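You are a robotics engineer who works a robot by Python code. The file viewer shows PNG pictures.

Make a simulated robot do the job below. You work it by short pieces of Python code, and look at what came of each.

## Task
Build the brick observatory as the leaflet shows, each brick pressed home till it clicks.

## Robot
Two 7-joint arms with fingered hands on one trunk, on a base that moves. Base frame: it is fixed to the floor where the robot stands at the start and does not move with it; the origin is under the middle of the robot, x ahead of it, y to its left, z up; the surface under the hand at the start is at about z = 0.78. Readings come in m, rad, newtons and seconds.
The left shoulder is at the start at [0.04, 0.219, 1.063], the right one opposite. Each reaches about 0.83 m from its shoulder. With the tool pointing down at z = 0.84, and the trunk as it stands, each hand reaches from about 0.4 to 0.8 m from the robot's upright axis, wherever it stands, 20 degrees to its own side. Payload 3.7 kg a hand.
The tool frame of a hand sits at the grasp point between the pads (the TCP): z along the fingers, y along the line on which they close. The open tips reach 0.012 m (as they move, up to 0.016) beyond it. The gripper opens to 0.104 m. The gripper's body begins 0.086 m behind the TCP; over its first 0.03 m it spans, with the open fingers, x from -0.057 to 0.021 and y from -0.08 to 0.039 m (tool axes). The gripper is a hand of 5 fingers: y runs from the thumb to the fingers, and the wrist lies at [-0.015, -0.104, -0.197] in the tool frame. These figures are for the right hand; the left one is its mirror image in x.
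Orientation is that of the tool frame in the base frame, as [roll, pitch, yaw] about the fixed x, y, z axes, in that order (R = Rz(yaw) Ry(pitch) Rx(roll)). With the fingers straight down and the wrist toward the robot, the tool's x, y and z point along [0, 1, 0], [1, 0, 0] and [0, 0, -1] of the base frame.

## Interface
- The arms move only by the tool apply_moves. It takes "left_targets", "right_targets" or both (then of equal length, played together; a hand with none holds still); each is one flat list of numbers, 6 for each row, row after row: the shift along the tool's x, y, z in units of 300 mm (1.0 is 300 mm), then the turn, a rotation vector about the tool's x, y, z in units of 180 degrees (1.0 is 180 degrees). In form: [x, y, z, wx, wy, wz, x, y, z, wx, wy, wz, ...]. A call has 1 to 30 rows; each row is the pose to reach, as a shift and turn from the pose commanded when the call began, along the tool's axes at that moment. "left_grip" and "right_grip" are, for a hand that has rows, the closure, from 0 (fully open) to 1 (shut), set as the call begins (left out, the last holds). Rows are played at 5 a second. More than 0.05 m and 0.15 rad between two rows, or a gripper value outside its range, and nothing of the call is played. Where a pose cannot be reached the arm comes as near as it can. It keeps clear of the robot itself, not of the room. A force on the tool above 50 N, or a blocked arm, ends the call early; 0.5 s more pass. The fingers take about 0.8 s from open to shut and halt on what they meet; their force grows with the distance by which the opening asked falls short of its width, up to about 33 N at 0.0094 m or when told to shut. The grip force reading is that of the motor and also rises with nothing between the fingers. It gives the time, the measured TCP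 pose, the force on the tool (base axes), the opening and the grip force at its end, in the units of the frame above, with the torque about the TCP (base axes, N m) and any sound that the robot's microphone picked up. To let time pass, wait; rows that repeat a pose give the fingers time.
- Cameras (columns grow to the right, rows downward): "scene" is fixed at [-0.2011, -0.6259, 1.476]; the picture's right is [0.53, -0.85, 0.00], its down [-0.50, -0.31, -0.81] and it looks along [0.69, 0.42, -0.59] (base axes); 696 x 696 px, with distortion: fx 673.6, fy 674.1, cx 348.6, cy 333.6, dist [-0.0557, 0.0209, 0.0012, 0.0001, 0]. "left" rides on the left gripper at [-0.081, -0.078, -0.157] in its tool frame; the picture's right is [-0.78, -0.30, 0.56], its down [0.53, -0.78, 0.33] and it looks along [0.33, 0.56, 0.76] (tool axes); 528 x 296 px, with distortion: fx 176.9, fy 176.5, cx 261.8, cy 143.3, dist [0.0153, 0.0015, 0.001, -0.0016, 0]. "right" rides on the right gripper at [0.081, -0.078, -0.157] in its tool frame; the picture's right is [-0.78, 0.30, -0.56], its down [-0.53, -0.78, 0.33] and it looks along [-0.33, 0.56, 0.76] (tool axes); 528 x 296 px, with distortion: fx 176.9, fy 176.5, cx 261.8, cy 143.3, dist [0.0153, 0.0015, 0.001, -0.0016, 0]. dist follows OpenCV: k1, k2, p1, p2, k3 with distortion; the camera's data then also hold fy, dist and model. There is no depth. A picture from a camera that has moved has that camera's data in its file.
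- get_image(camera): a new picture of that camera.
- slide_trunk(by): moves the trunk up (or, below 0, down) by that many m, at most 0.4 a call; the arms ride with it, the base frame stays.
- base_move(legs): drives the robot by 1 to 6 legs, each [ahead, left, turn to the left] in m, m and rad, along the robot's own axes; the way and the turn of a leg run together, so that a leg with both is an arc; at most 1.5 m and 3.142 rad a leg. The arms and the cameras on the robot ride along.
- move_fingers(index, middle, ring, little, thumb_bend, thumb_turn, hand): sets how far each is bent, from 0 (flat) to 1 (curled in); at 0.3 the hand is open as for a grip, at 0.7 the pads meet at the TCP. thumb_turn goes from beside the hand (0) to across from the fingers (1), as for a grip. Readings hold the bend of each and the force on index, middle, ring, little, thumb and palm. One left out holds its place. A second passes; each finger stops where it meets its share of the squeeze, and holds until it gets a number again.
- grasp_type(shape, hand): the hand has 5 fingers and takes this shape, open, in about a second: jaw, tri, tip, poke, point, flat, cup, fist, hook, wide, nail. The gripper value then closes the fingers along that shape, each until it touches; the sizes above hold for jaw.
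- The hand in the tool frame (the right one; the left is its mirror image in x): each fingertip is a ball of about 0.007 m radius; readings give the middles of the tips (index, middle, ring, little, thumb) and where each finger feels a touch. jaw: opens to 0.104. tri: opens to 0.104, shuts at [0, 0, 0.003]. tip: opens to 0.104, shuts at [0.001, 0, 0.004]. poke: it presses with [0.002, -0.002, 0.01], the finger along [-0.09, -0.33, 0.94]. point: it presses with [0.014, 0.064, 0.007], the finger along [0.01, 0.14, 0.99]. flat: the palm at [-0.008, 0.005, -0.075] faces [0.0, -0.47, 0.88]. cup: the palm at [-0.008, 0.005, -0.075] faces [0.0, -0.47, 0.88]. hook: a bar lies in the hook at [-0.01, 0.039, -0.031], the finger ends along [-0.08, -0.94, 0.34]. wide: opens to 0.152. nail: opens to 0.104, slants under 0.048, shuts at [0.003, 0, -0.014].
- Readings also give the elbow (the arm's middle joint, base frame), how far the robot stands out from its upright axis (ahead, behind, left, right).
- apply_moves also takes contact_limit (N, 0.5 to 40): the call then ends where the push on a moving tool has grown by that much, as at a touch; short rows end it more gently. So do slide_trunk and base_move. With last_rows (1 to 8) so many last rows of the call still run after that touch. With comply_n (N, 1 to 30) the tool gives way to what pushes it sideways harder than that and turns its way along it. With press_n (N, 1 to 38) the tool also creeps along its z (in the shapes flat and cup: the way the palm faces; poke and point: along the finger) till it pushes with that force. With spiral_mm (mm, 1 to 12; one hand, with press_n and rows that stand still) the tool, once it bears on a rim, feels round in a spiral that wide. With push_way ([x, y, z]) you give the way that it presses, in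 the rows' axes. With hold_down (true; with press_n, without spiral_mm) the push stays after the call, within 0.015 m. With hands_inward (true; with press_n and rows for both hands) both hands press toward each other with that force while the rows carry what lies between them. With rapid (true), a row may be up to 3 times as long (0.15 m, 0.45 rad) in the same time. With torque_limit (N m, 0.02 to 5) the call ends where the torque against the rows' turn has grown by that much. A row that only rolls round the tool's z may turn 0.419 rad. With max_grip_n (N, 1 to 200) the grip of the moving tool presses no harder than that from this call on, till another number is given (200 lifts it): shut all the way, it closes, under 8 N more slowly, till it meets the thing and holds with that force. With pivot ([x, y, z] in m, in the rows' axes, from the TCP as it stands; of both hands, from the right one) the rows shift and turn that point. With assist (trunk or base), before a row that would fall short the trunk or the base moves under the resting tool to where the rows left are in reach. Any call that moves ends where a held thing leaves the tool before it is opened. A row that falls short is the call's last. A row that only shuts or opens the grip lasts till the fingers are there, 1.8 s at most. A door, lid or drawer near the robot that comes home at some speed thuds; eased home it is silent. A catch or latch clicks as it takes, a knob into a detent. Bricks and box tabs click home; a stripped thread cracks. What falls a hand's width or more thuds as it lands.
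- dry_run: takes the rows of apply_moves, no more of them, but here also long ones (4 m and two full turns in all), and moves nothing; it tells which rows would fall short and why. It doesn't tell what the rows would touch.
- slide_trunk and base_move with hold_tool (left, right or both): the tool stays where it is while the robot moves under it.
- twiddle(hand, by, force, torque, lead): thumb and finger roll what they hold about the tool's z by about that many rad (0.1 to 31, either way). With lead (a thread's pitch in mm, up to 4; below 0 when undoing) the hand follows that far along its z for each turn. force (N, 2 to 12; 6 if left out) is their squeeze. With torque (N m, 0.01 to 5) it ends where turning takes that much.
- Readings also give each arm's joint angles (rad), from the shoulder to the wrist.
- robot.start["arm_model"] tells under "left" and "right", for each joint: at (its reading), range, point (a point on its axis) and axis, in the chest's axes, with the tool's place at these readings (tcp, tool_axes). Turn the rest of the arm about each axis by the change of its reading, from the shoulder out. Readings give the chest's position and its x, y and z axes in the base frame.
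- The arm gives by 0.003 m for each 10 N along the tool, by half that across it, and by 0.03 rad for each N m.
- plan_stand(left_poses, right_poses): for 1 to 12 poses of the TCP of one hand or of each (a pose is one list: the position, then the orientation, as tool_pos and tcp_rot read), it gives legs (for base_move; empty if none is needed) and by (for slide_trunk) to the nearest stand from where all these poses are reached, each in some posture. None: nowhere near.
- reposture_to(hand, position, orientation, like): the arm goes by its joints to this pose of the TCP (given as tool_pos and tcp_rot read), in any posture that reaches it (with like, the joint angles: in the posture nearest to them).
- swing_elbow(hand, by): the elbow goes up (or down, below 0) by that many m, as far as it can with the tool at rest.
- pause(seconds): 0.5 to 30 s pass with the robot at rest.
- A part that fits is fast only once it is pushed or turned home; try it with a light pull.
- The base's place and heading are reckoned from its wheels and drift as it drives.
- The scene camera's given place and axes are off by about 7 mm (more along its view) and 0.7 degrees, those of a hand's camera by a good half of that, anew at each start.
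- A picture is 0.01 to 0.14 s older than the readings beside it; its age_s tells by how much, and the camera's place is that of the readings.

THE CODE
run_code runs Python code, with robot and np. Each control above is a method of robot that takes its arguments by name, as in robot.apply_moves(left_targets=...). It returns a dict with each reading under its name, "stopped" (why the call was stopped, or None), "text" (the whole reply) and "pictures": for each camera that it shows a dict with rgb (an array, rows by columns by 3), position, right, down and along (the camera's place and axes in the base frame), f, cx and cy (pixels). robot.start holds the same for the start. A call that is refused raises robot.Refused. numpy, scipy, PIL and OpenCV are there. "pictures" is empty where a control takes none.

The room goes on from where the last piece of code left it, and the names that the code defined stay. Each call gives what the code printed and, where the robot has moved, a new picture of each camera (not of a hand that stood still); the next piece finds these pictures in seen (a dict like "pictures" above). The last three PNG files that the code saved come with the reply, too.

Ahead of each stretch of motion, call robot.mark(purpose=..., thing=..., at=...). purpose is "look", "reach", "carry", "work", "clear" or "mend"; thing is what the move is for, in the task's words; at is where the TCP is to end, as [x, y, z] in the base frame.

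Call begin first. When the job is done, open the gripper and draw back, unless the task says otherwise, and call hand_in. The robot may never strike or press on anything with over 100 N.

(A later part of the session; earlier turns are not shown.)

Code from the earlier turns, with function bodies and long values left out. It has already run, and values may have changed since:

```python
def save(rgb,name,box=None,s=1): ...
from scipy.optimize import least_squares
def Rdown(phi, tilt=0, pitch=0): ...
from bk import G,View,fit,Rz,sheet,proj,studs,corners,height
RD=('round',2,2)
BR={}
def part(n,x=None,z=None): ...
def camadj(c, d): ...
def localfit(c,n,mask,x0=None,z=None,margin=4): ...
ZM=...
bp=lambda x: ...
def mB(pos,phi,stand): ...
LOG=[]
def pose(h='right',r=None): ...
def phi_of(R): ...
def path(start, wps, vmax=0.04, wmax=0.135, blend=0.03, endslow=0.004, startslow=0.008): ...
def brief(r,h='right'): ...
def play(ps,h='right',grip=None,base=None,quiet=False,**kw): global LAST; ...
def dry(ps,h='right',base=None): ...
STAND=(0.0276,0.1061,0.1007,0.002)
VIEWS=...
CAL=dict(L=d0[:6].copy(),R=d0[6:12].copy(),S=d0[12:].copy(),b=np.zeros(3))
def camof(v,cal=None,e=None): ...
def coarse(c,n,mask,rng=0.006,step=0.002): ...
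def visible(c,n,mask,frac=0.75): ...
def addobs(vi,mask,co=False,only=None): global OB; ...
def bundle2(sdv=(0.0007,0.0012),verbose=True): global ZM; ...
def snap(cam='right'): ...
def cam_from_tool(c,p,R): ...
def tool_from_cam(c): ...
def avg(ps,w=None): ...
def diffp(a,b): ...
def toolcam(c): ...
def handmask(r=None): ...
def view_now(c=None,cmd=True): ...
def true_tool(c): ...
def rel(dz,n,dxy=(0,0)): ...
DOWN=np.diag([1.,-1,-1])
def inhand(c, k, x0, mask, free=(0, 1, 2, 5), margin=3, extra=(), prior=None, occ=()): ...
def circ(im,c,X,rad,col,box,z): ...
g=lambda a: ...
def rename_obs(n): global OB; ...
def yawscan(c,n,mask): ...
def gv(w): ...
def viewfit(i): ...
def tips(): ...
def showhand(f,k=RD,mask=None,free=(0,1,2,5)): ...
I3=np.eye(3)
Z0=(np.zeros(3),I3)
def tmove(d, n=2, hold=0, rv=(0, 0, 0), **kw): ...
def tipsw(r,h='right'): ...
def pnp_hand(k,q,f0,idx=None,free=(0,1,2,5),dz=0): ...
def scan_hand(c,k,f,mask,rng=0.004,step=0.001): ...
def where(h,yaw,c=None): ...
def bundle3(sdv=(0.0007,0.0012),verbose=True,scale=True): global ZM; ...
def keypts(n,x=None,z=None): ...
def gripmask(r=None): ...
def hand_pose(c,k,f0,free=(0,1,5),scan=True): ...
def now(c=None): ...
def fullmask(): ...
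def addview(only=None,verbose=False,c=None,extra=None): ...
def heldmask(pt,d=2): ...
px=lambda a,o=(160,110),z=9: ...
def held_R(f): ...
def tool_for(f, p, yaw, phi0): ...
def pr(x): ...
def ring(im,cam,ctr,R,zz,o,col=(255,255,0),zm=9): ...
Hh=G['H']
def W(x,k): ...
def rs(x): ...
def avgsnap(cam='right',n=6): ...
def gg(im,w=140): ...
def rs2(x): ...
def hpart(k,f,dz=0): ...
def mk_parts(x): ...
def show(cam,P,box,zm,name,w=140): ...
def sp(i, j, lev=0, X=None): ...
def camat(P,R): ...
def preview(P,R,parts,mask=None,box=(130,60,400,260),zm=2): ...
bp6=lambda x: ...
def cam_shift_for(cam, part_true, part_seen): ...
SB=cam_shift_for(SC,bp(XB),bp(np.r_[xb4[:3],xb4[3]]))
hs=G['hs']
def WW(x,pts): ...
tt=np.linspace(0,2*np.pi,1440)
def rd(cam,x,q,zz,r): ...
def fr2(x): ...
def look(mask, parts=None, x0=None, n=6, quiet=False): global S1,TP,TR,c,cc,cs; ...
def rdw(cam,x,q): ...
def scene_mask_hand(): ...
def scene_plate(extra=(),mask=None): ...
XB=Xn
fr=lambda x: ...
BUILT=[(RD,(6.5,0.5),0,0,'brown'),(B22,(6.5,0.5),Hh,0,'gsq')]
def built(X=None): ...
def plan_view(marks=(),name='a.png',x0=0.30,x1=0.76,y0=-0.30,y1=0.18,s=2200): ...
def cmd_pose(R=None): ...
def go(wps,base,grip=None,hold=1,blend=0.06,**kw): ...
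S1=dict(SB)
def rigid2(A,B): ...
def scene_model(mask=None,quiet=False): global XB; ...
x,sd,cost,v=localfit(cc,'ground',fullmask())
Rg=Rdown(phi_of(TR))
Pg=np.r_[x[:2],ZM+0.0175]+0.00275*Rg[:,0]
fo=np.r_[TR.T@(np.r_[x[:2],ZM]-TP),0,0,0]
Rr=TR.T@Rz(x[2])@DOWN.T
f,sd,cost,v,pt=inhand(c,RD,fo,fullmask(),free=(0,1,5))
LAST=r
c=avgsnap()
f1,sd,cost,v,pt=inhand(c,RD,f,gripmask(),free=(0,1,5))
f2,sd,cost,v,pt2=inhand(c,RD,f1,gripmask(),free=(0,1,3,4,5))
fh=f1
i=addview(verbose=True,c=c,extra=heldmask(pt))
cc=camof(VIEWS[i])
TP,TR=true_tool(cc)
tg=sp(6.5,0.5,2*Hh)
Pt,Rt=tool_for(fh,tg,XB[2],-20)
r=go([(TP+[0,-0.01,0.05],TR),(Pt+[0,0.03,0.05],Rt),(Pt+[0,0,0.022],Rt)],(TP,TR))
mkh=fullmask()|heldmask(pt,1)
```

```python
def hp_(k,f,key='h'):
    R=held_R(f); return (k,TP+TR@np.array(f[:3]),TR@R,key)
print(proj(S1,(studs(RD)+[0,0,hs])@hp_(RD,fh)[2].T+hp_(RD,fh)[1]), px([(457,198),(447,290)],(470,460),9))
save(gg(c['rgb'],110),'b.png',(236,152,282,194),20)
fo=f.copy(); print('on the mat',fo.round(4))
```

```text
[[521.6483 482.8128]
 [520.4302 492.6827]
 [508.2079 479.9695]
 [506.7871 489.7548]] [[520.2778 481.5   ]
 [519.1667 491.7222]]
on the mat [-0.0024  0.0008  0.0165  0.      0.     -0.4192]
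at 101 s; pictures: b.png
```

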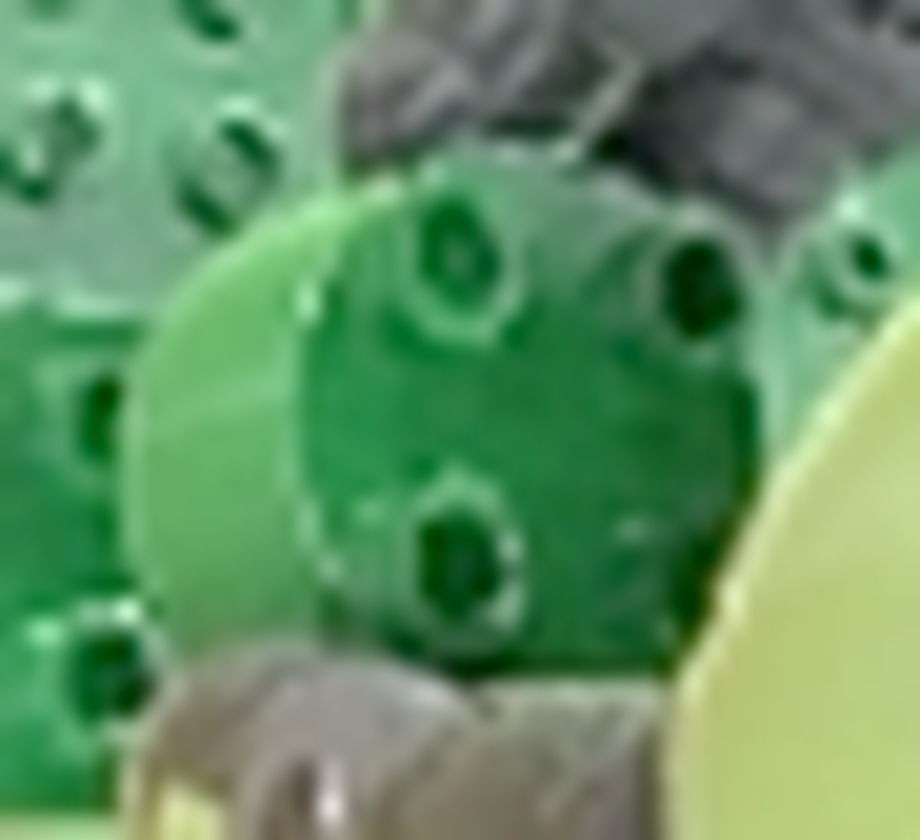

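```python
def ptfit(k,f0,obs,free=(0,1,2,3,4,5),prior=None):
    # obs: (cam, kind, pixels); kind 'stud' (nearest stud top), 'corner' (nearest corner), ('ring',z) or ('edge',)
    f0=np.array(f0,float); free=list(free)
    def loc(kind):
        if kind=='stud': return studs(k)+[0,0,hs]
        if kind=='corner': return corners(k)*[0.995,0.995,1]
        return np.c_[0.0157*np.cos(tt),0.0157*np.sin(tt),kind[1]+0*tt]
    def res(x):
        f=f0.copy(); f[free]=x; _,p,R,_=hp_(k,f); out=[]
        for cam,kind,q in obs:
            U=proj(cam,loc(kind)@R.T+p); D=U[None]-q[:,None]; j=np.linalg.norm(D,axis=2).argmin(1); d=D[np.arange(len(q)),j]
            out.append(d.ravel() if isinstance(kind,str) else np.linalg.norm(d,axis=1))
        if prior is not None: out.append(((f-prior[0])/prior[1])[free]*0.35)
        return np.concatenate(out)
    s=least_squares(res,f0[free],x_scale=np.array([.001]*3+[.03]*3)[free],loss='soft_l1',f_scale=0.6); f=f0.copy(); f[free]=s.x
    return f,s.fun
o=(236,152)
f,res=ptfit(RD,fh,[(cc,'stud',px([(462,255),(700,290),(462,565)],o,20)),(cc,('ring',Hh),px([(300,400),(315,290),(400,175),(490,145),(600,170),(755,420),(330,570)],o,20)),(cc,('ring',0),px([(125,450),(145,360),(200,280),(130,560),(160,640)],o,20)),(S1,'stud',px([(457,198),(447,290)],(470,460),9)),(S1,('ring',0),px([(360,432),(400,430)],(470,460),9))])
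print(f.round(4),res.round(1))
```

```text
[-0.0014 -0.0012  0.0133 -0.0313  0.0132 -0.4038] [ 0.1  0.   0.4  0.   0.3 -0.1  0.4  0.1  0.2  0.1  0.1  1.1  0.1  0.4  0.3  0.3  0.2  0.   0.2 -0.3  0.  -0.3  0.4  0.8]
at 101 s; pictures: none, as the robot has not moved
```

```python
fh=f.copy(); fh[:3]=f[:3]*0.7+0.3*np.array([-0.0017,0.0012,0.016])
Pt,Rt=tool_for(fh,tg,XB[2],-20); print(Pt,phi_of(Rt))
r=go([(Pt+[0,0,0.016],Rt),(Pt+[0,0,0.0075],Rt)],(TP,TR),blend=0.008,startslow=0.006)
_=look(mkh,built,n=10)
P=built()[2:]+[hp_(RD,fh)]
show(cc,P,(228,150,282,198),18,'a.png',110); show(S1,P,(490,476,535,536),16,'c.png')
```

```text
[ 0.3713 -0.5087  0.8392] -7.359885356090923
3 rows
t=101.4 stop=None pos=[ 0.37   -0.5073  0.8475] phi=-7.29 tilt=[ 1.75 -0.75] F=[-0.6, 0.2, 0.9] T=[0.01, 0.03, -0.03] w=0.0255 gf=7.6 ff=[4.1, 3.9, 0.0, 0.0, 7.1, 0.0] q=[1.803, 2.047, -1.728, 1.674, 1.555, -1.021, -0.168] el=[-0.0046, -0.4126, 1.032]
    right_touch : [[0.0039, 0.0148, 0.0048], [-0.007, 0.0148, 0.0056], None, None, [-0.0003, -0.0156, 0.0037]]
    right joints allow a turn about the tool's z of : [2.269, -2.443]
plate seen at [-1.34  0.34  0.02  0.24] sd [0.08 0.06 0.04 0.11] n 2797 cost 0.233 tool [ 0.3719 -0.5079  0.847 ] -7.33
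at 101 s; pictures: scene, right, a.png, c.png
```

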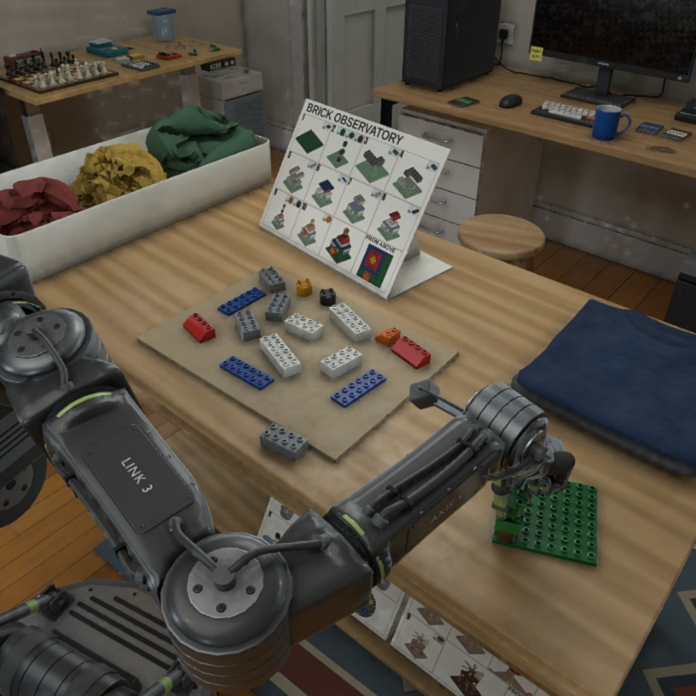

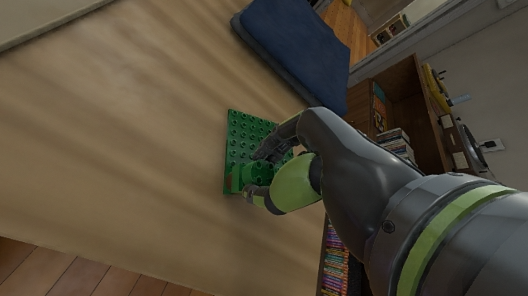

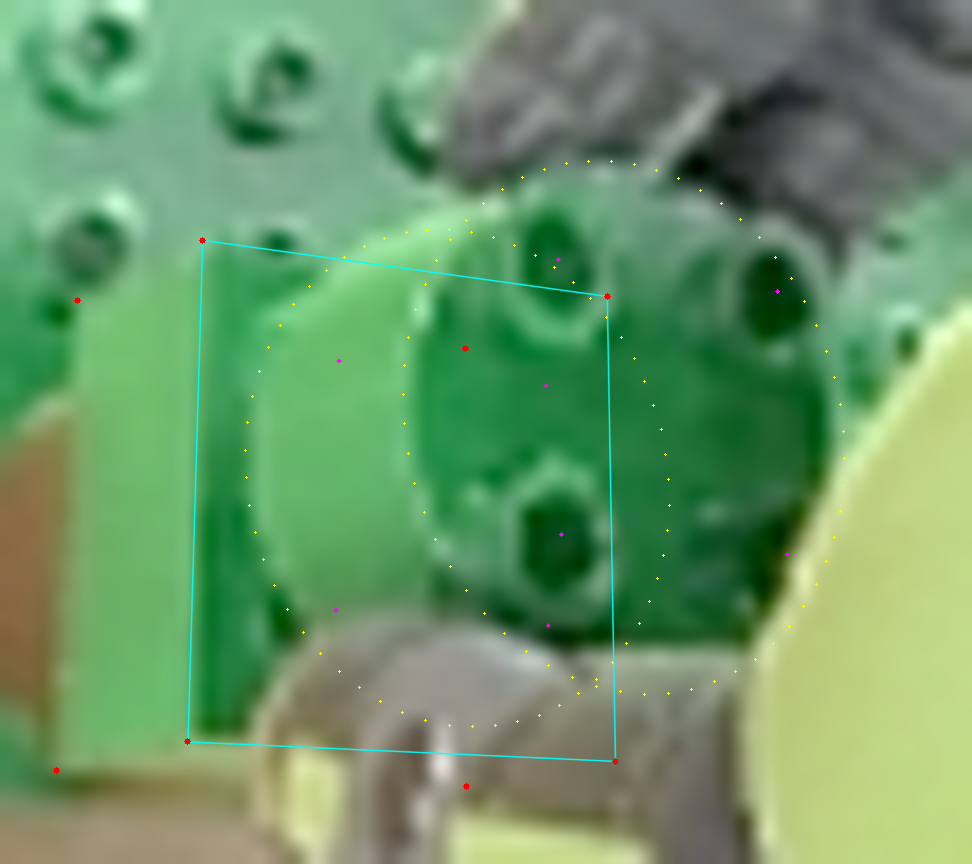

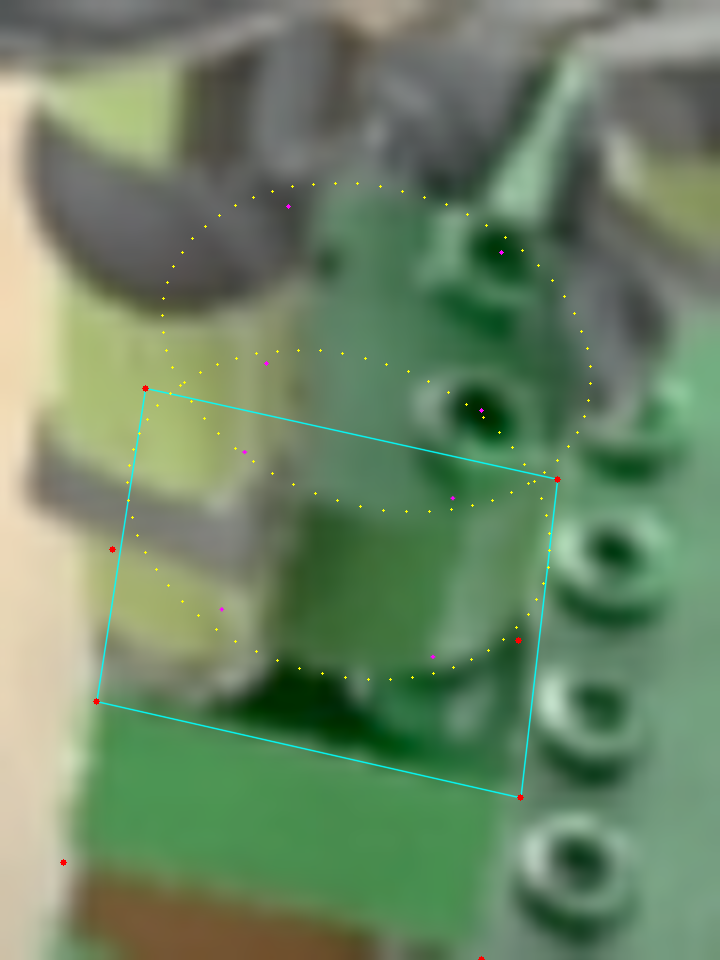

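```python
robot.mark(purpose='work',thing='press the green round brick home on the tree',at=Pt.tolist())
e=Pt-TP; print(e*1000)
r=play([(TR.T@np.r_[e[:2],-0.0025],I3),(TR.T@np.r_[e[:2],-0.005],I3)],base=Z0)
r=tmove([0,0,0.001],n=1,hold=3,press_n=14); print(r['right_fingertips'])
_=look(mkh,built,n=10)
P=built()[2:]+[(RD,tg,Rz(XB[2]),'r')]
show(cc,P,(228,145,282,198),17,'a.png',110); show(S1,P,(490,476,535,536),16,'c.png')
```

```text
[-0.5581 -0.7585 -7.7925]
t=102.1 stop=None pos=[ 0.3701 -0.5074  0.8426] phi=-7.29 tilt=[ 1.75 -0.75] F=[0.2, -0.6, 3.0] T=[0.0, -0.01, 0.01] w=0.0255 gf=7.9 ff=[4.2, 4.1, 0.0, 0.0, 7.4, 0.1] q=[1.803, 2.049, -1.742, 1.669, 1.557, -1.005, -0.173] el=[-0.0046, -0.4126, 1.032]
    right_touch : [[0.0037, 0.015, 0.0033], [-0.0078, 0.0153, 0.004], None, None, [-0.0005, -0.0168, 0.0037]]
    right joints allow a turn about the tool's z of : [3.316, -2.443]
t=103.2 stop=None pos=[ 0.3696 -0.5067  0.8364] phi=-7.29 tilt=[ 1.75 -0.75] F=[-2.2, 0.7, 9.1] T=[-0.07, -0.08, 0.02] w=0.0261 gf=8.3 ff=[1.5, 7.7, 0.0, 0.1, 8.0, 0.1] q=[1.798, 2.047, -1.761, 1.667, 1.557, -0.983, -0.173] el=[-0.0046, -0.4126, 1.032]
    left_mean force : [-0.12, 0.0, -0.2]
    right_mean force : [-0.97, 0.46, 7.39]
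    right_touch : [[0.0044, 0.0155, 0.0045], [-0.0089, 0.0171, 0.0089], None, None, [-0.0017, -0.0144, 0.0032]]
    right joints allow a turn about the tool's z of : [3.316, -2.443]
[[0.007, 0.0201, 0.0038], [-0.0115, 0.0199, 0.0031], [-0.025, -0.0062, -0.0549], [-0.0359, -0.008, -0.0611], [-0.0005, -0.0203, 0.0024]]
plate seen at [-0.23  0.72  0.04 -1.17] sd [0.08 0.06 0.04 0.11] n 2678 cost 0.219 tool [ 0.3702 -0.5075  0.8376] -7.35
at 103 s; pictures: scene, right, a.png, c.png
```

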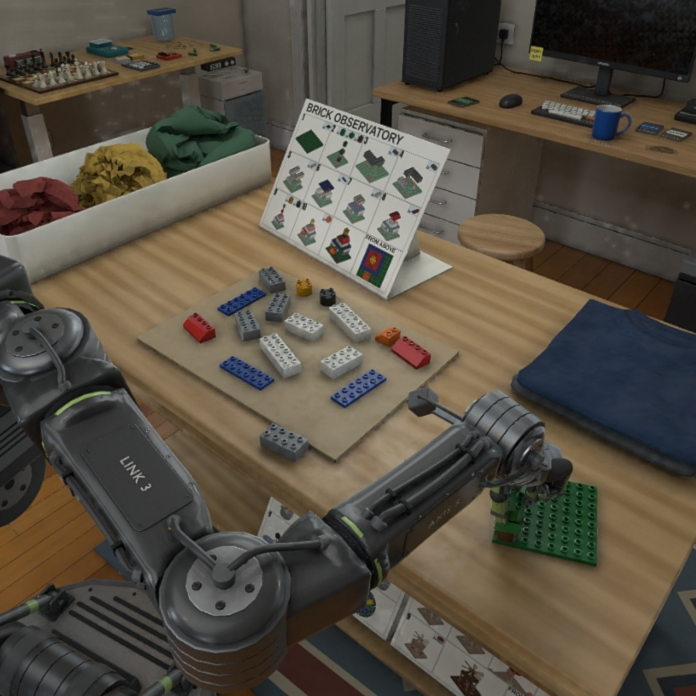

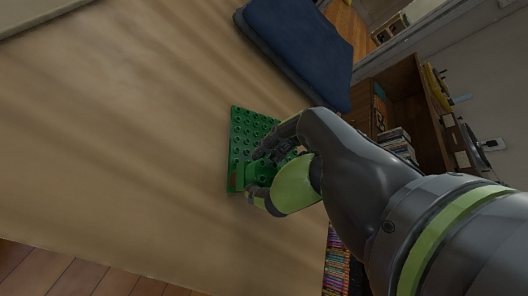

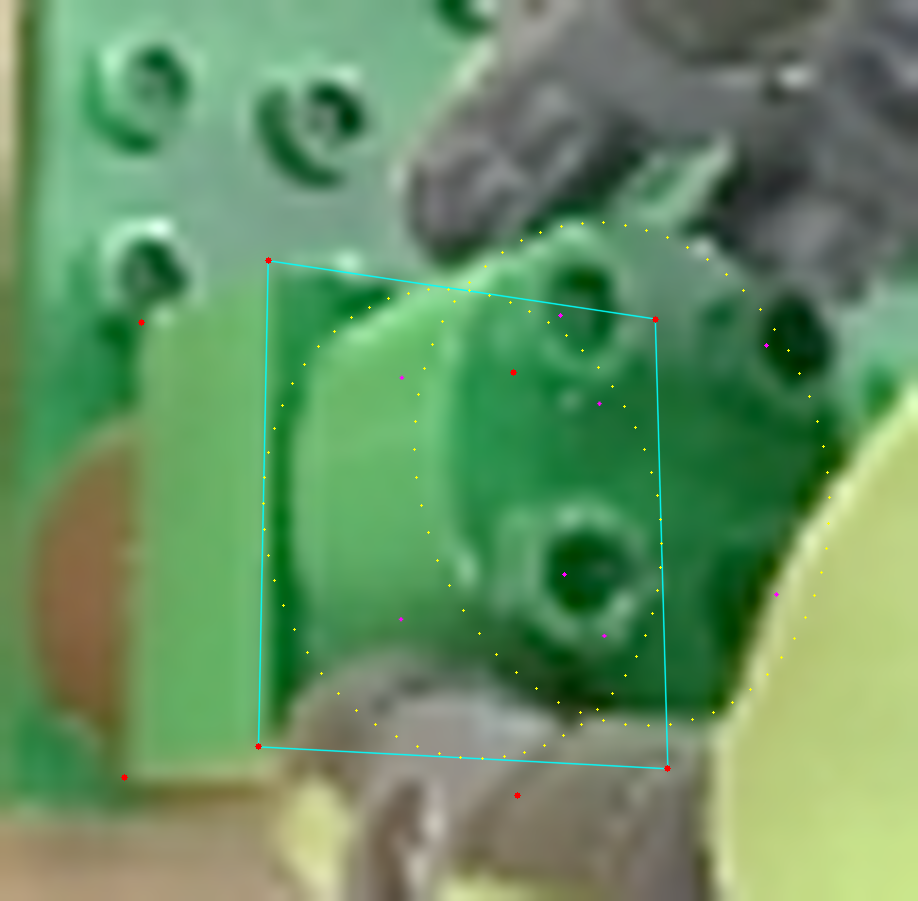

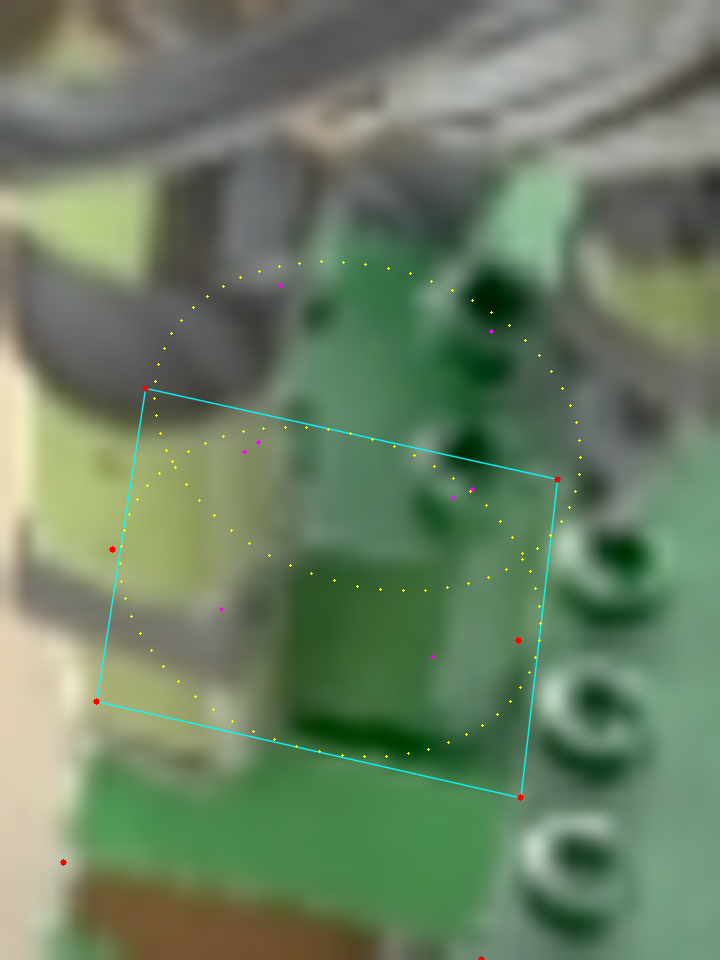

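```python
def over_top(top,phi,tilt=1.0,clear=0.006):
    # pose from which two fingertips come down in the middle of the studs; top = centre of the brick's top face when home
    R=Rdown(phi,tilt=tilt); return np.array(top)+[0,0,hs+0.012+clear]-0.0085*Rdown(phi)[:,1],R
Pp,Rp=over_top(tg+[0,0,Hh],np.degrees(XB[2]))
b=cmd_pose()
ps=[(b[0]+[0,0,0.002],b[1]),(b[0]+[0,0,0.004],b[1])]+path((b[0]+[0,0,0.004],b[1]),[(np.r_[b[0][:2],Pp[2]],Rdown(5)),(Pp,Rp)],blend=0.008,startslow=0.008,endslow=0.006)
print(len(ps))
r=play(ps,base=b,grip=gv(0.040))
_=look(fullmask(),built,n=10)
print((Pp-TP)*1000)
P=built()[2:]+[(RD,tg+[0,0,0.0035],Rz(XB[2]),'r')]
show(cc,P,(215,140,282,205),13,'a.png',110); show(S1,P,(490,476,535,536),16,'c.png')
```

```text
8
t=105.1 stop=None pos=[ 0.3614 -0.513   0.8608] phi=15.60 tilt=[0.09 1.03] F=[1.0, 0.3, 0.6] T=[-0.01, -0.03, 0.07] w=0.0404 gf=0.2 ff=[0.1, 0.0, 0.0, 0.0, 0.0, 0.0] q=[1.869, 1.997, -1.712, 1.449, 1.88, -1.218, -0.771] el=[0.0132, -0.4151, 1.0304]
    right joints allow a turn about the tool's z of : [2.618, -1.745]
plate seen at [-1.82 -0.21 -0.12 -0.4 ] sd [0.12 0.07 0.06 0.16] n 2621 cost 0.325 tool [ 0.3625 -0.5134  0.8619] 15.75
[-0.4186  0.8407  4.2449]
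at 105 s; pictures: scene, right, a.png, c.png
```

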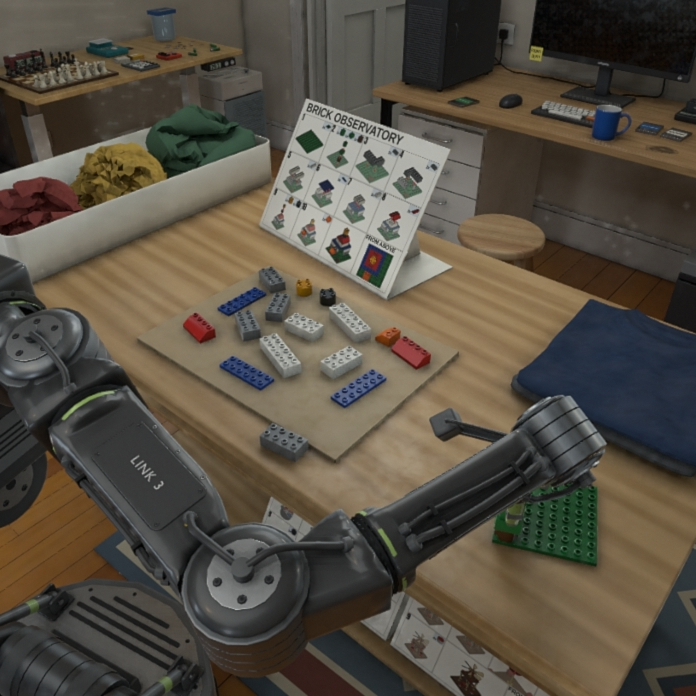

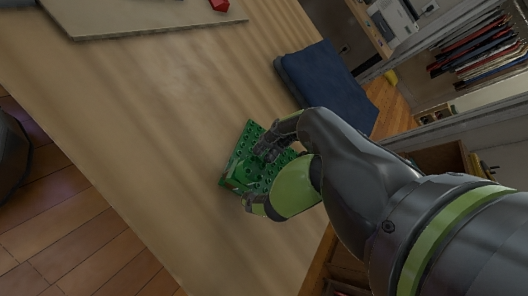

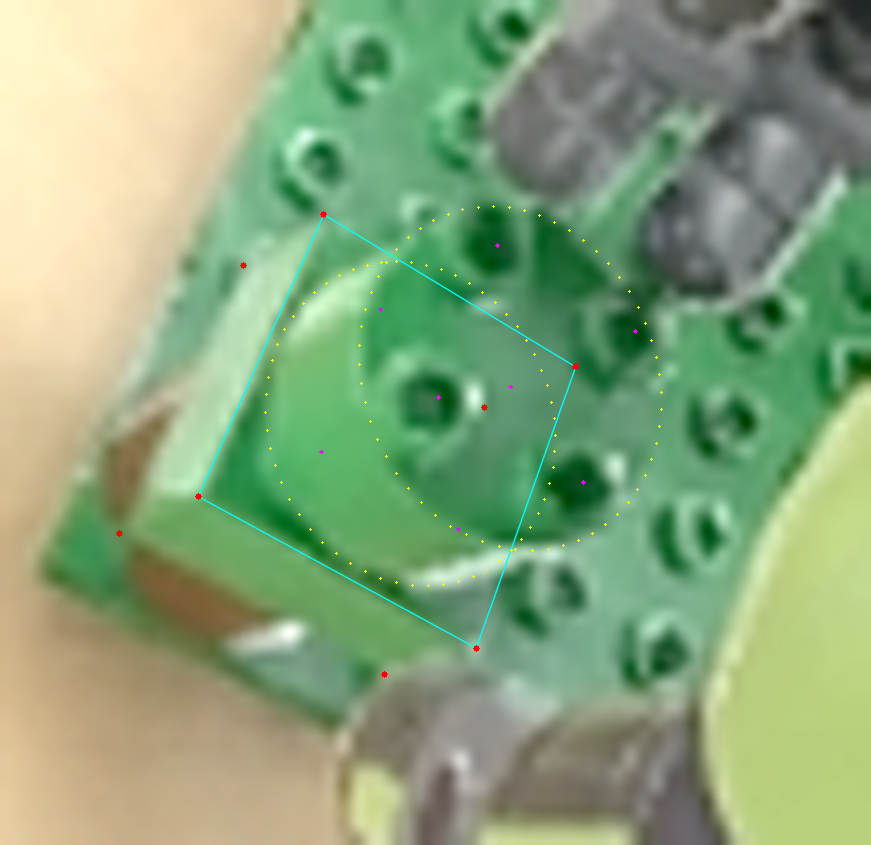

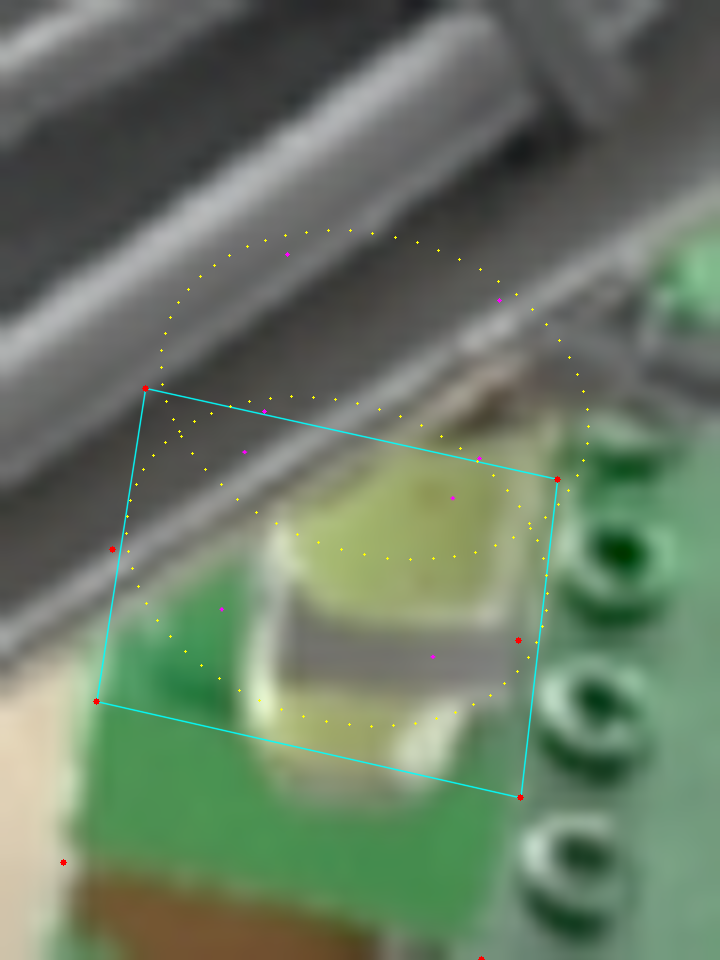

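```python
def cmd_pose(R=None,F=None):
    F=np.array(LAST['right_wrist_force']) if F is None else np.array(F,float); F=F if np.linalg.norm(F)>2 else 0*F; Ft=TR.T@F
    return TP-TR@(Ft*[0.0002,0.0002,0.00045]),(TR if R is None else R)
r=play([(Pp,Rp)],base=(TP,TR))
r=tmove([0,0,0],n=1,hold=6,press_n=26,grip=gv(0.006)); print(r['right_fingertips'])
_=look(fullmask(),built,n=10)
P=built()[2:]+[(RD,tg,Rz(XB[2]),'r')]
show(cc,P,(215,140,282,205),13,'a.png',110)
```

```text
t=105.6 stop=None pos=[ 0.3599 -0.5136  0.866 ] phi=15.60 tilt=[0.09 1.03] F=[0.5, -0.2, -0.1] T=[-0.03, -0.02, -0.01] w=0.0404 gf=0.1 ff=[0.1, 0.0, 0.0, 0.0, 0.0, 0.0] q=[1.868, 1.997, -1.698, 1.452, 1.876, -1.227, -0.763] el=[0.0132, -0.4151, 1.0304]
    right joints allow a turn about the tool's z of : [2.443, -1.396]
t=108.1 stop=None pos=[ 0.3623 -0.5116  0.8564] phi=15.48 tilt=[-1.07  0.23] F=[-1.5, -4.9, 26.1] T=[-0.14, -0.2, 0.02] w=0.0045 gf=0.1 ff=[8.9, 22.2, 0.0, 0.1, 0.1, 0.0] q=[1.873, 2.004, -1.744, 1.452, 1.894, -1.168, -0.791] el=[0.0102, -0.4135, 1.0285]
    left_mean force : [0.06, -0.04, 0.1]
    right_mean force : [0.38, -2.7, 15.75]
    right_touch : [[0.008, 0.009, 0.0089], [-0.0091, 0.0087, 0.0083], None, None, None]
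    right joints allow a turn about the tool's z of : [2.793, -2.094]
    heard : click
[[0.0079, 0.0068, 0.0025], [-0.009, 0.0072, 0.0015], [-0.025, -0.0062, -0.0549], [-0.037, -0.0075, -0.062], [0.0001, -0.0114, 0.003]]
plate seen at [-0.45  0.11  0.1  -0.12] sd [0.14 0.06 0.05 0.17] n 2013 cost 0.223 tool [ 0.3634 -0.5121  0.8565] 15.37
at 108 s; pictures: scene, right, a.png
```

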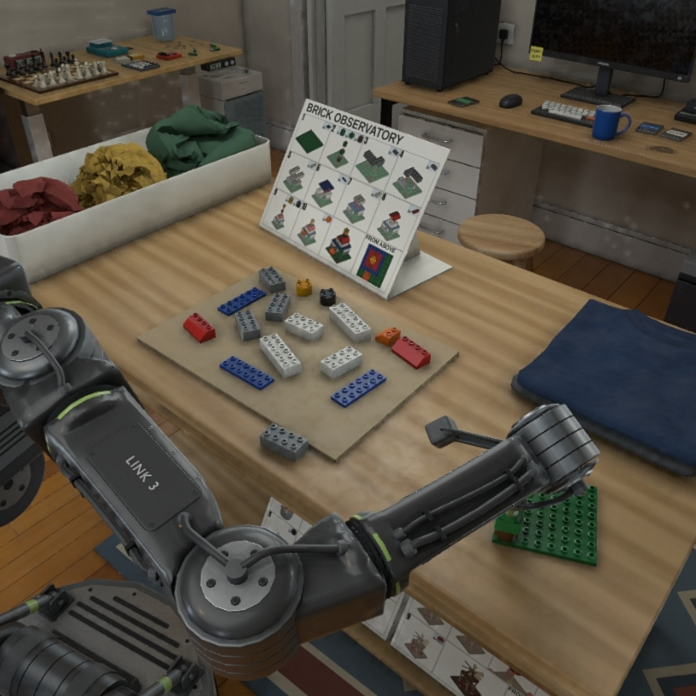

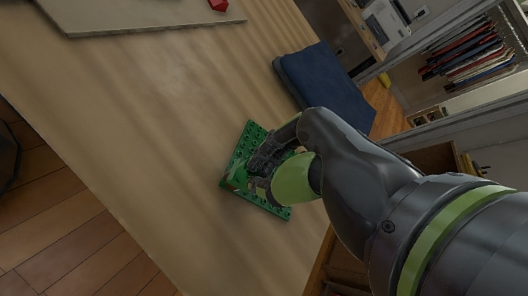

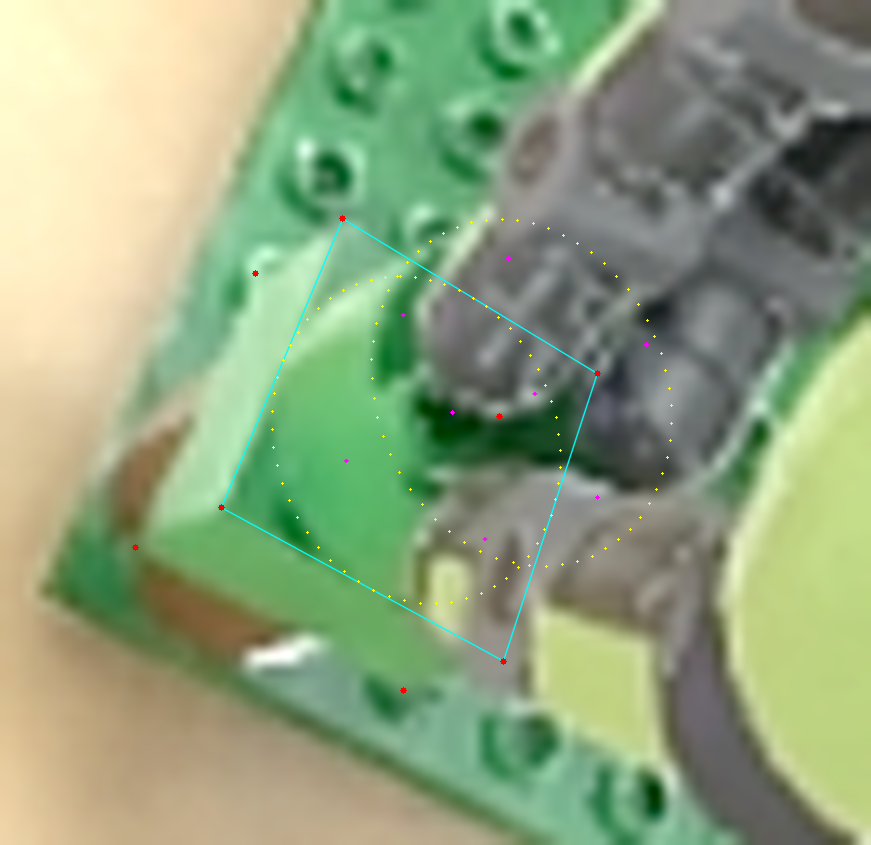

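```python
BUILT.append((RD,(6.5,0.5),2*Hh,0,'ground'))
for n in ['g1','g2','g3','g4','w6a','w6b','p1','p2','p3','w4a','w4b','r1','r2','black','gold','or']:
    x=BR[n]['x']; a=np.degrees(x[2]); out=[]
    for q_ in range(4):
        phi=(a+90*q_+180)%360-180; out.append(f"{'E' if q_%2==0 else 'W'}{phi:7.1f}:{mB(np.r_[x[:2],0.803],phi,STAND):5.2f}/{mB(np.r_[x[:2],0.87],phi,STAND):5.2f}")
    print(f'{n:6s}',' | '.join(out))
for nm,ij,lev in[('B',(4.5,3.5),0),('A',(1.5,2.5),0),('C',(3.5,6.5),0),('D',(0.5,5.5),0),('top',(2.5,4.5),0.10),('or',(2.5,0.5),0)]:
    print(nm,[round(mB(sp(*ij,lev)+[0,0,0.018],np.degrees(XB[2])+a,STAND),2) for a in(-180,-90,0,90)],[round(mB(sp(*ij,lev)+[0,0,0.07],np.degrees(XB[2])+a,STAND),2) for a in(-180,-90,0,90)])
```

```text
g1     E   89.0: 0.38/ 0.35 | W  179.0: 0.37/ 0.39 | E  -91.0:-0.04/-0.01 | W   -1.0:-0.09/-0.09
g2     E -126.9:-0.00/-0.08 | W  -36.9: 0.47/ 0.36 | E   53.1: 0.70/ 0.68 | W  143.1: 0.42/ 0.40
g3     E -157.7:-1.00/-1.00 | W  -67.7: 0.41/ 0.35 | E   22.3: 0.80/ 0.81 | W  112.3: 0.26/ 0.28
g4     E -120.8:-1.00/-1.00 | W  -30.8: 0.38/ 0.40 | E   59.2: 0.34/ 0.36 | W  149.2:-1.00/-1.00
w6a    E -118.0:-0.09/-0.11 | W  -28.0: 0.37/ 0.35 | E   62.0: 0.60/ 0.57 | W  152.0: 0.46/ 0.37
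w6b    E -117.6: 0.09/ 0.13 | W  -27.6: 0.72/ 0.67 | E   62.4: 0.51/ 0.53 | W  152.4:-1.00/-1.00
p1     E  167.7: 0.27/ 0.21 | W -102.3: 0.27/ 0.18 | E  -12.3: 0.38/ 0.36 | W   77.7: 0.75/ 0.74
p2     E  -96.0:-0.12/-0.11 | W   -6.0: 0.12/ 0.09 | E   84.0: 0.50/ 0.48 | W  174.0: 0.47/ 0.38
p3     E  171.9:-1.00/-1.00 | W  -98.1: 0.02/ 0.08 | E   -8.1: 0.69/ 0.67 | W   81.9: 0.53/ 0.55
w4a    E  164.4: 0.27/ 0.17 | W -105.6: 0.24/ 0.14 | E  -15.6: 0.47/ 0.45 | W   74.4: 0.74/ 0.76
w4b    E  -94.6: 0.33/ 0.19 | W   -4.6: 0.68/ 0.66 | E   85.4: 0.60/ 0.61 | W  175.4:-1.00/-0.05
r1     E -109.8: 0.34/ 0.27 | W  -19.8: 0.79/ 0.80 | E   70.2: 0.35/ 0.37 | W  160.2:-1.00/-1.00
r2     E -108.7:-0.00/-0.11 | W  -18.7: 0.51/ 0.46 | E   71.3: 0.66/ 0.64 | W  161.3: 0.47/ 0.39
black  E   44.7: 0.47/ 0.49 | W  134.7:-1.00/-1.00 | E -135.3:-1.00/-1.00 | W  -45.3: 0.48/ 0.49
gold   E   44.4: 0.45/ 0.47 | W  134.4:-1.00/-1.00 | E -135.6:-1.00/-1.00 | W  -45.6: 0.38/ 0.39
or     E  170.4:-1.00/-1.00 | W  -99.6: 0.37/ 0.28 | E   -9.6: 0.76/ 0.77 | W   80.4: 0.24/ 0.26
B [np.float64(0.26), np.float64(0.79), np.float64(0.49), -1] [np.float64(0.28), np.float64(0.76), np.float64(0.5), -1]
A [np.float64(0.16), np.float64(0.77), np.float64(0.51), -1] [np.float64(0.19), np.float64(0.75), np.float64(0.52), -1]
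C [-1, np.float64(0.64), np.float64(0.23), -1] [-1, np.float64(0.65), np.float64(0.25), -1]
D [-1, np.float64(0.61), np.float64(0.26), -1] [-1, np.float64(0.63), np.float64(0.29), -1]
top [-1, np.float64(0.69), np.float64(0.4), -1] [-1, np.float64(0.67), np.float64(0.37), -1]
or [np.float64(0.39), np.float64(0.76), np.float64(0.64), -1] [np.float64(0.4), np.float64(0.73), np.float64(0.65), -1]
at 108 s; pictures: none, as the robot has not moved
```

```python
def grasp_pose(n,phi0,off=0.0,h=0.018,z0=ZM,yoff=0.0):
    # off: where the brick's centre is to lie along the tool's x, beside the middle of the grip
    x=BR[n]['x']; a=np.degrees(x[2]); phi=phi0 if BR[n]['k'][0]=='round' else phi0+((a-phi0+45)%90-45)
    R=Rdown(phi); return np.r_[x[:2],z0+h]-R@[off-0.002,yoff,0],R
def to_hover(n,thing,Pg,Rg,base,zsafe,lift=0.035,hov=0.04,grip=None,via=None):
    robot.mark(purpose='reach',thing=thing,at=Pg.tolist())
    p0=base[0]; d=Pg[:2]-p0[:2]; u=d/np.linalg.norm(d)
    w=[(np.r_[p0[:2],max(p0[2]+lift,zsafe)],base[1])]+([] if via is None else via)+[(np.r_[Pg[:2]-0.03*u,max(0.885,Pg[2]+hov+0.03)],Rg),(Pg+[0,0,hov],Rg)]
    return go(w,base,grip=grip)
def see_brick(n,z0=None,extra=None):
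    global c,cc,TP,TR
    c=avgsnap(); i=addview(verbose=True,c=c,extra=extra); cc=camof(VIEWS[i]); TP,TR=true_tool(cc)
    x,sd,cost,v=localfit(cc,n,fullmask(),z=z0); print(n,'moved',((x-BR[n]['x'])*[1000,1000,57.3]).round(2),'cost',round(cost,3),'n',v.n,'tool',TP,round(phi_of(TR),2))
    save(v.show([part(n,x,z0)],6),'a.png'); return x
Pg,Rg=grasp_pose('g4',-31,off=-0.004,h=0.019)
plan_view([(Pg,Rg,0.042)],'b.png',x0=0.55,x1=0.76,y0=-0.05,y1=0.18,s=3000)
r=to_hover('g4','grey 2x4 brick',Pg,Rg,cmd_pose(Rp),0.89)
cs=avgsnap('scene',10); S1=dict(SB); S1['rgb']=cs['rgb']; v=scene_model(); save(v.show(built(),5),'c.png')
x=see_brick('g4')
```

```text
23 rows
t=113.8 stop=None pos=[0.6857 0.1071 0.8407] phi=-30.81 tilt=[0.21 0.17] F=[-0.1, 0.0, -0.5] T=[0.01, 0.01, 0.01] w=0.0044 gf=0.2 ff=[0.0, 0.0, 0.1, 0.0, 0.0, 0.1] q=[1.573, 0.091, -1.681, 0.967, 0.99, -1.461, 1.58] el=[0.4066, -0.0842, 1.0646]
    right joints allow a turn about the tool's z of : [0.524, -1.92]
scene: plate moved by [ 6.02  1.95 -2.1 ] cost 0.188 9471 -> total from start [ 17.4 -24.1  -1.6]
Traceback (most recent call last):
  File "code111", line 19, in <module>
    x=see_brick('g4')
  File "code111", line 12, in see_brick
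    c=avgsnap(); i=addview(verbose=True,c=c,extra=extra); cc=camof(VIEWS[i]); TP,TR=true_tool(cc)
                   ~~~~~~~^^^^^^^^^^^^^^^^^^^^^^^^^^^^^^
  File "code53", line 8, in addview
    if verbose: print(o,(VIEWS[i]['e']*1000).round(1))
                         ~~~~~~~~^^^^^
KeyError: 'e'
at 114 s; pictures: scene, right, left, b.png, c.png
```

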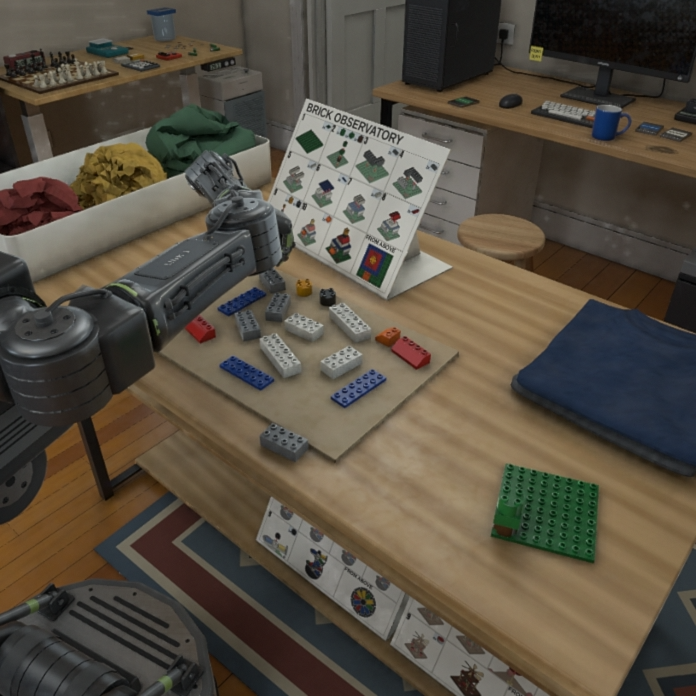

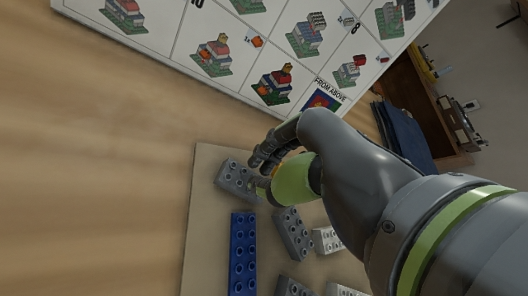

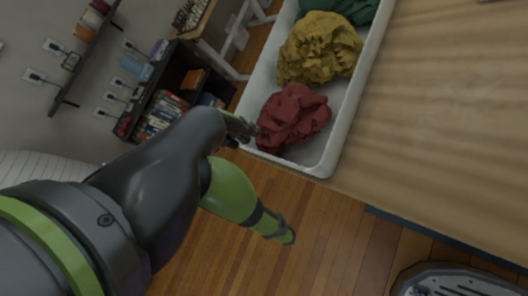

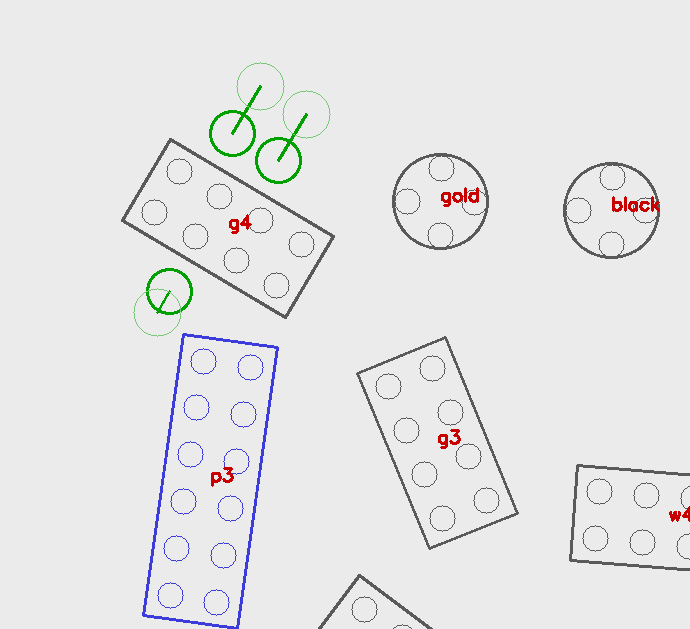

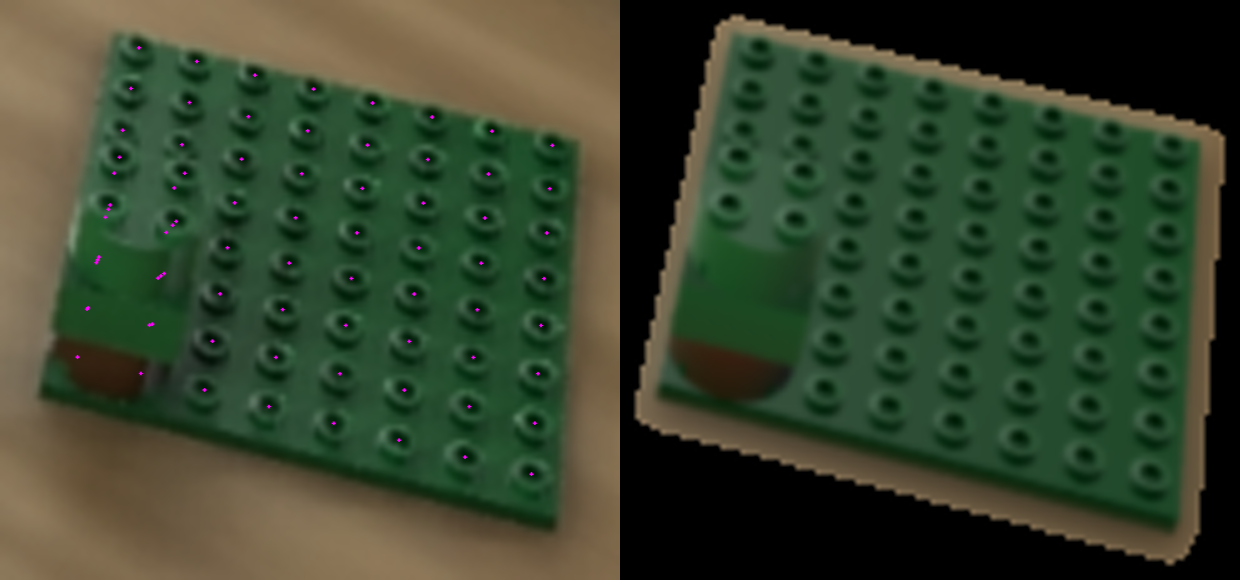

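```python
def see_brick(n,z0=ZM,extra=None,x0=None):
    global c,cc,TP,TR
    c=avgsnap(); Pn,Rn=now(c); cc=camadj(cam_from_tool(c,Pn,Rn),CAL['R']); cc['sig']=0.5; TP,TR=true_tool(cc); m=fullmask()
    x0=BR[n]['x'] if x0 is None else x0
    occ=[part(k_) for k_ in BR if k_!=n and not BR[k_].get('gone') and np.linalg.norm(BR[k_]['x'][:2]-x0[:2])<0.13]
    x=np.r_[x0,z0]
    for rep in range(2):
        v=View(cc,[part(n,x[:3],x[3])],4,mask=m,occ=occ); x,sd,cost=fit([v],lambda x:[[part(n,x[:3],x[3])]],x,[.0007,.0007,.02,.0007],prior=(np.r_[x0,z0],[.01,.01,.1,.0002]))
    print(n,'moved',((x-np.r_[x0,z0])*[1000,1000,57.3,1000]).round(2),'cost',round(cost,3),'n',v.n,'tool',TP,round(phi_of(TR),2))
    save(v.show([part(n,x[:3],x[3])],6),'a.png'); return x[:3]
x=see_brick('g4')
c2=avgsnap('right',16)
save(gg(c2['rgb'],190),'b.png',(170,10,400,125),6)
im=c['rgb'].copy(); im[fullmask()>0]//=2; save(gg(im),'c.png',(180,90,380,240),4)
```

```text
g4 moved [-0.49  0.41  0.    0.07] cost 0.15 n 1248 tool [0.6858 0.1065 0.8412] -30.84
at 114 s; pictures: a.png, b.png, c.png
```

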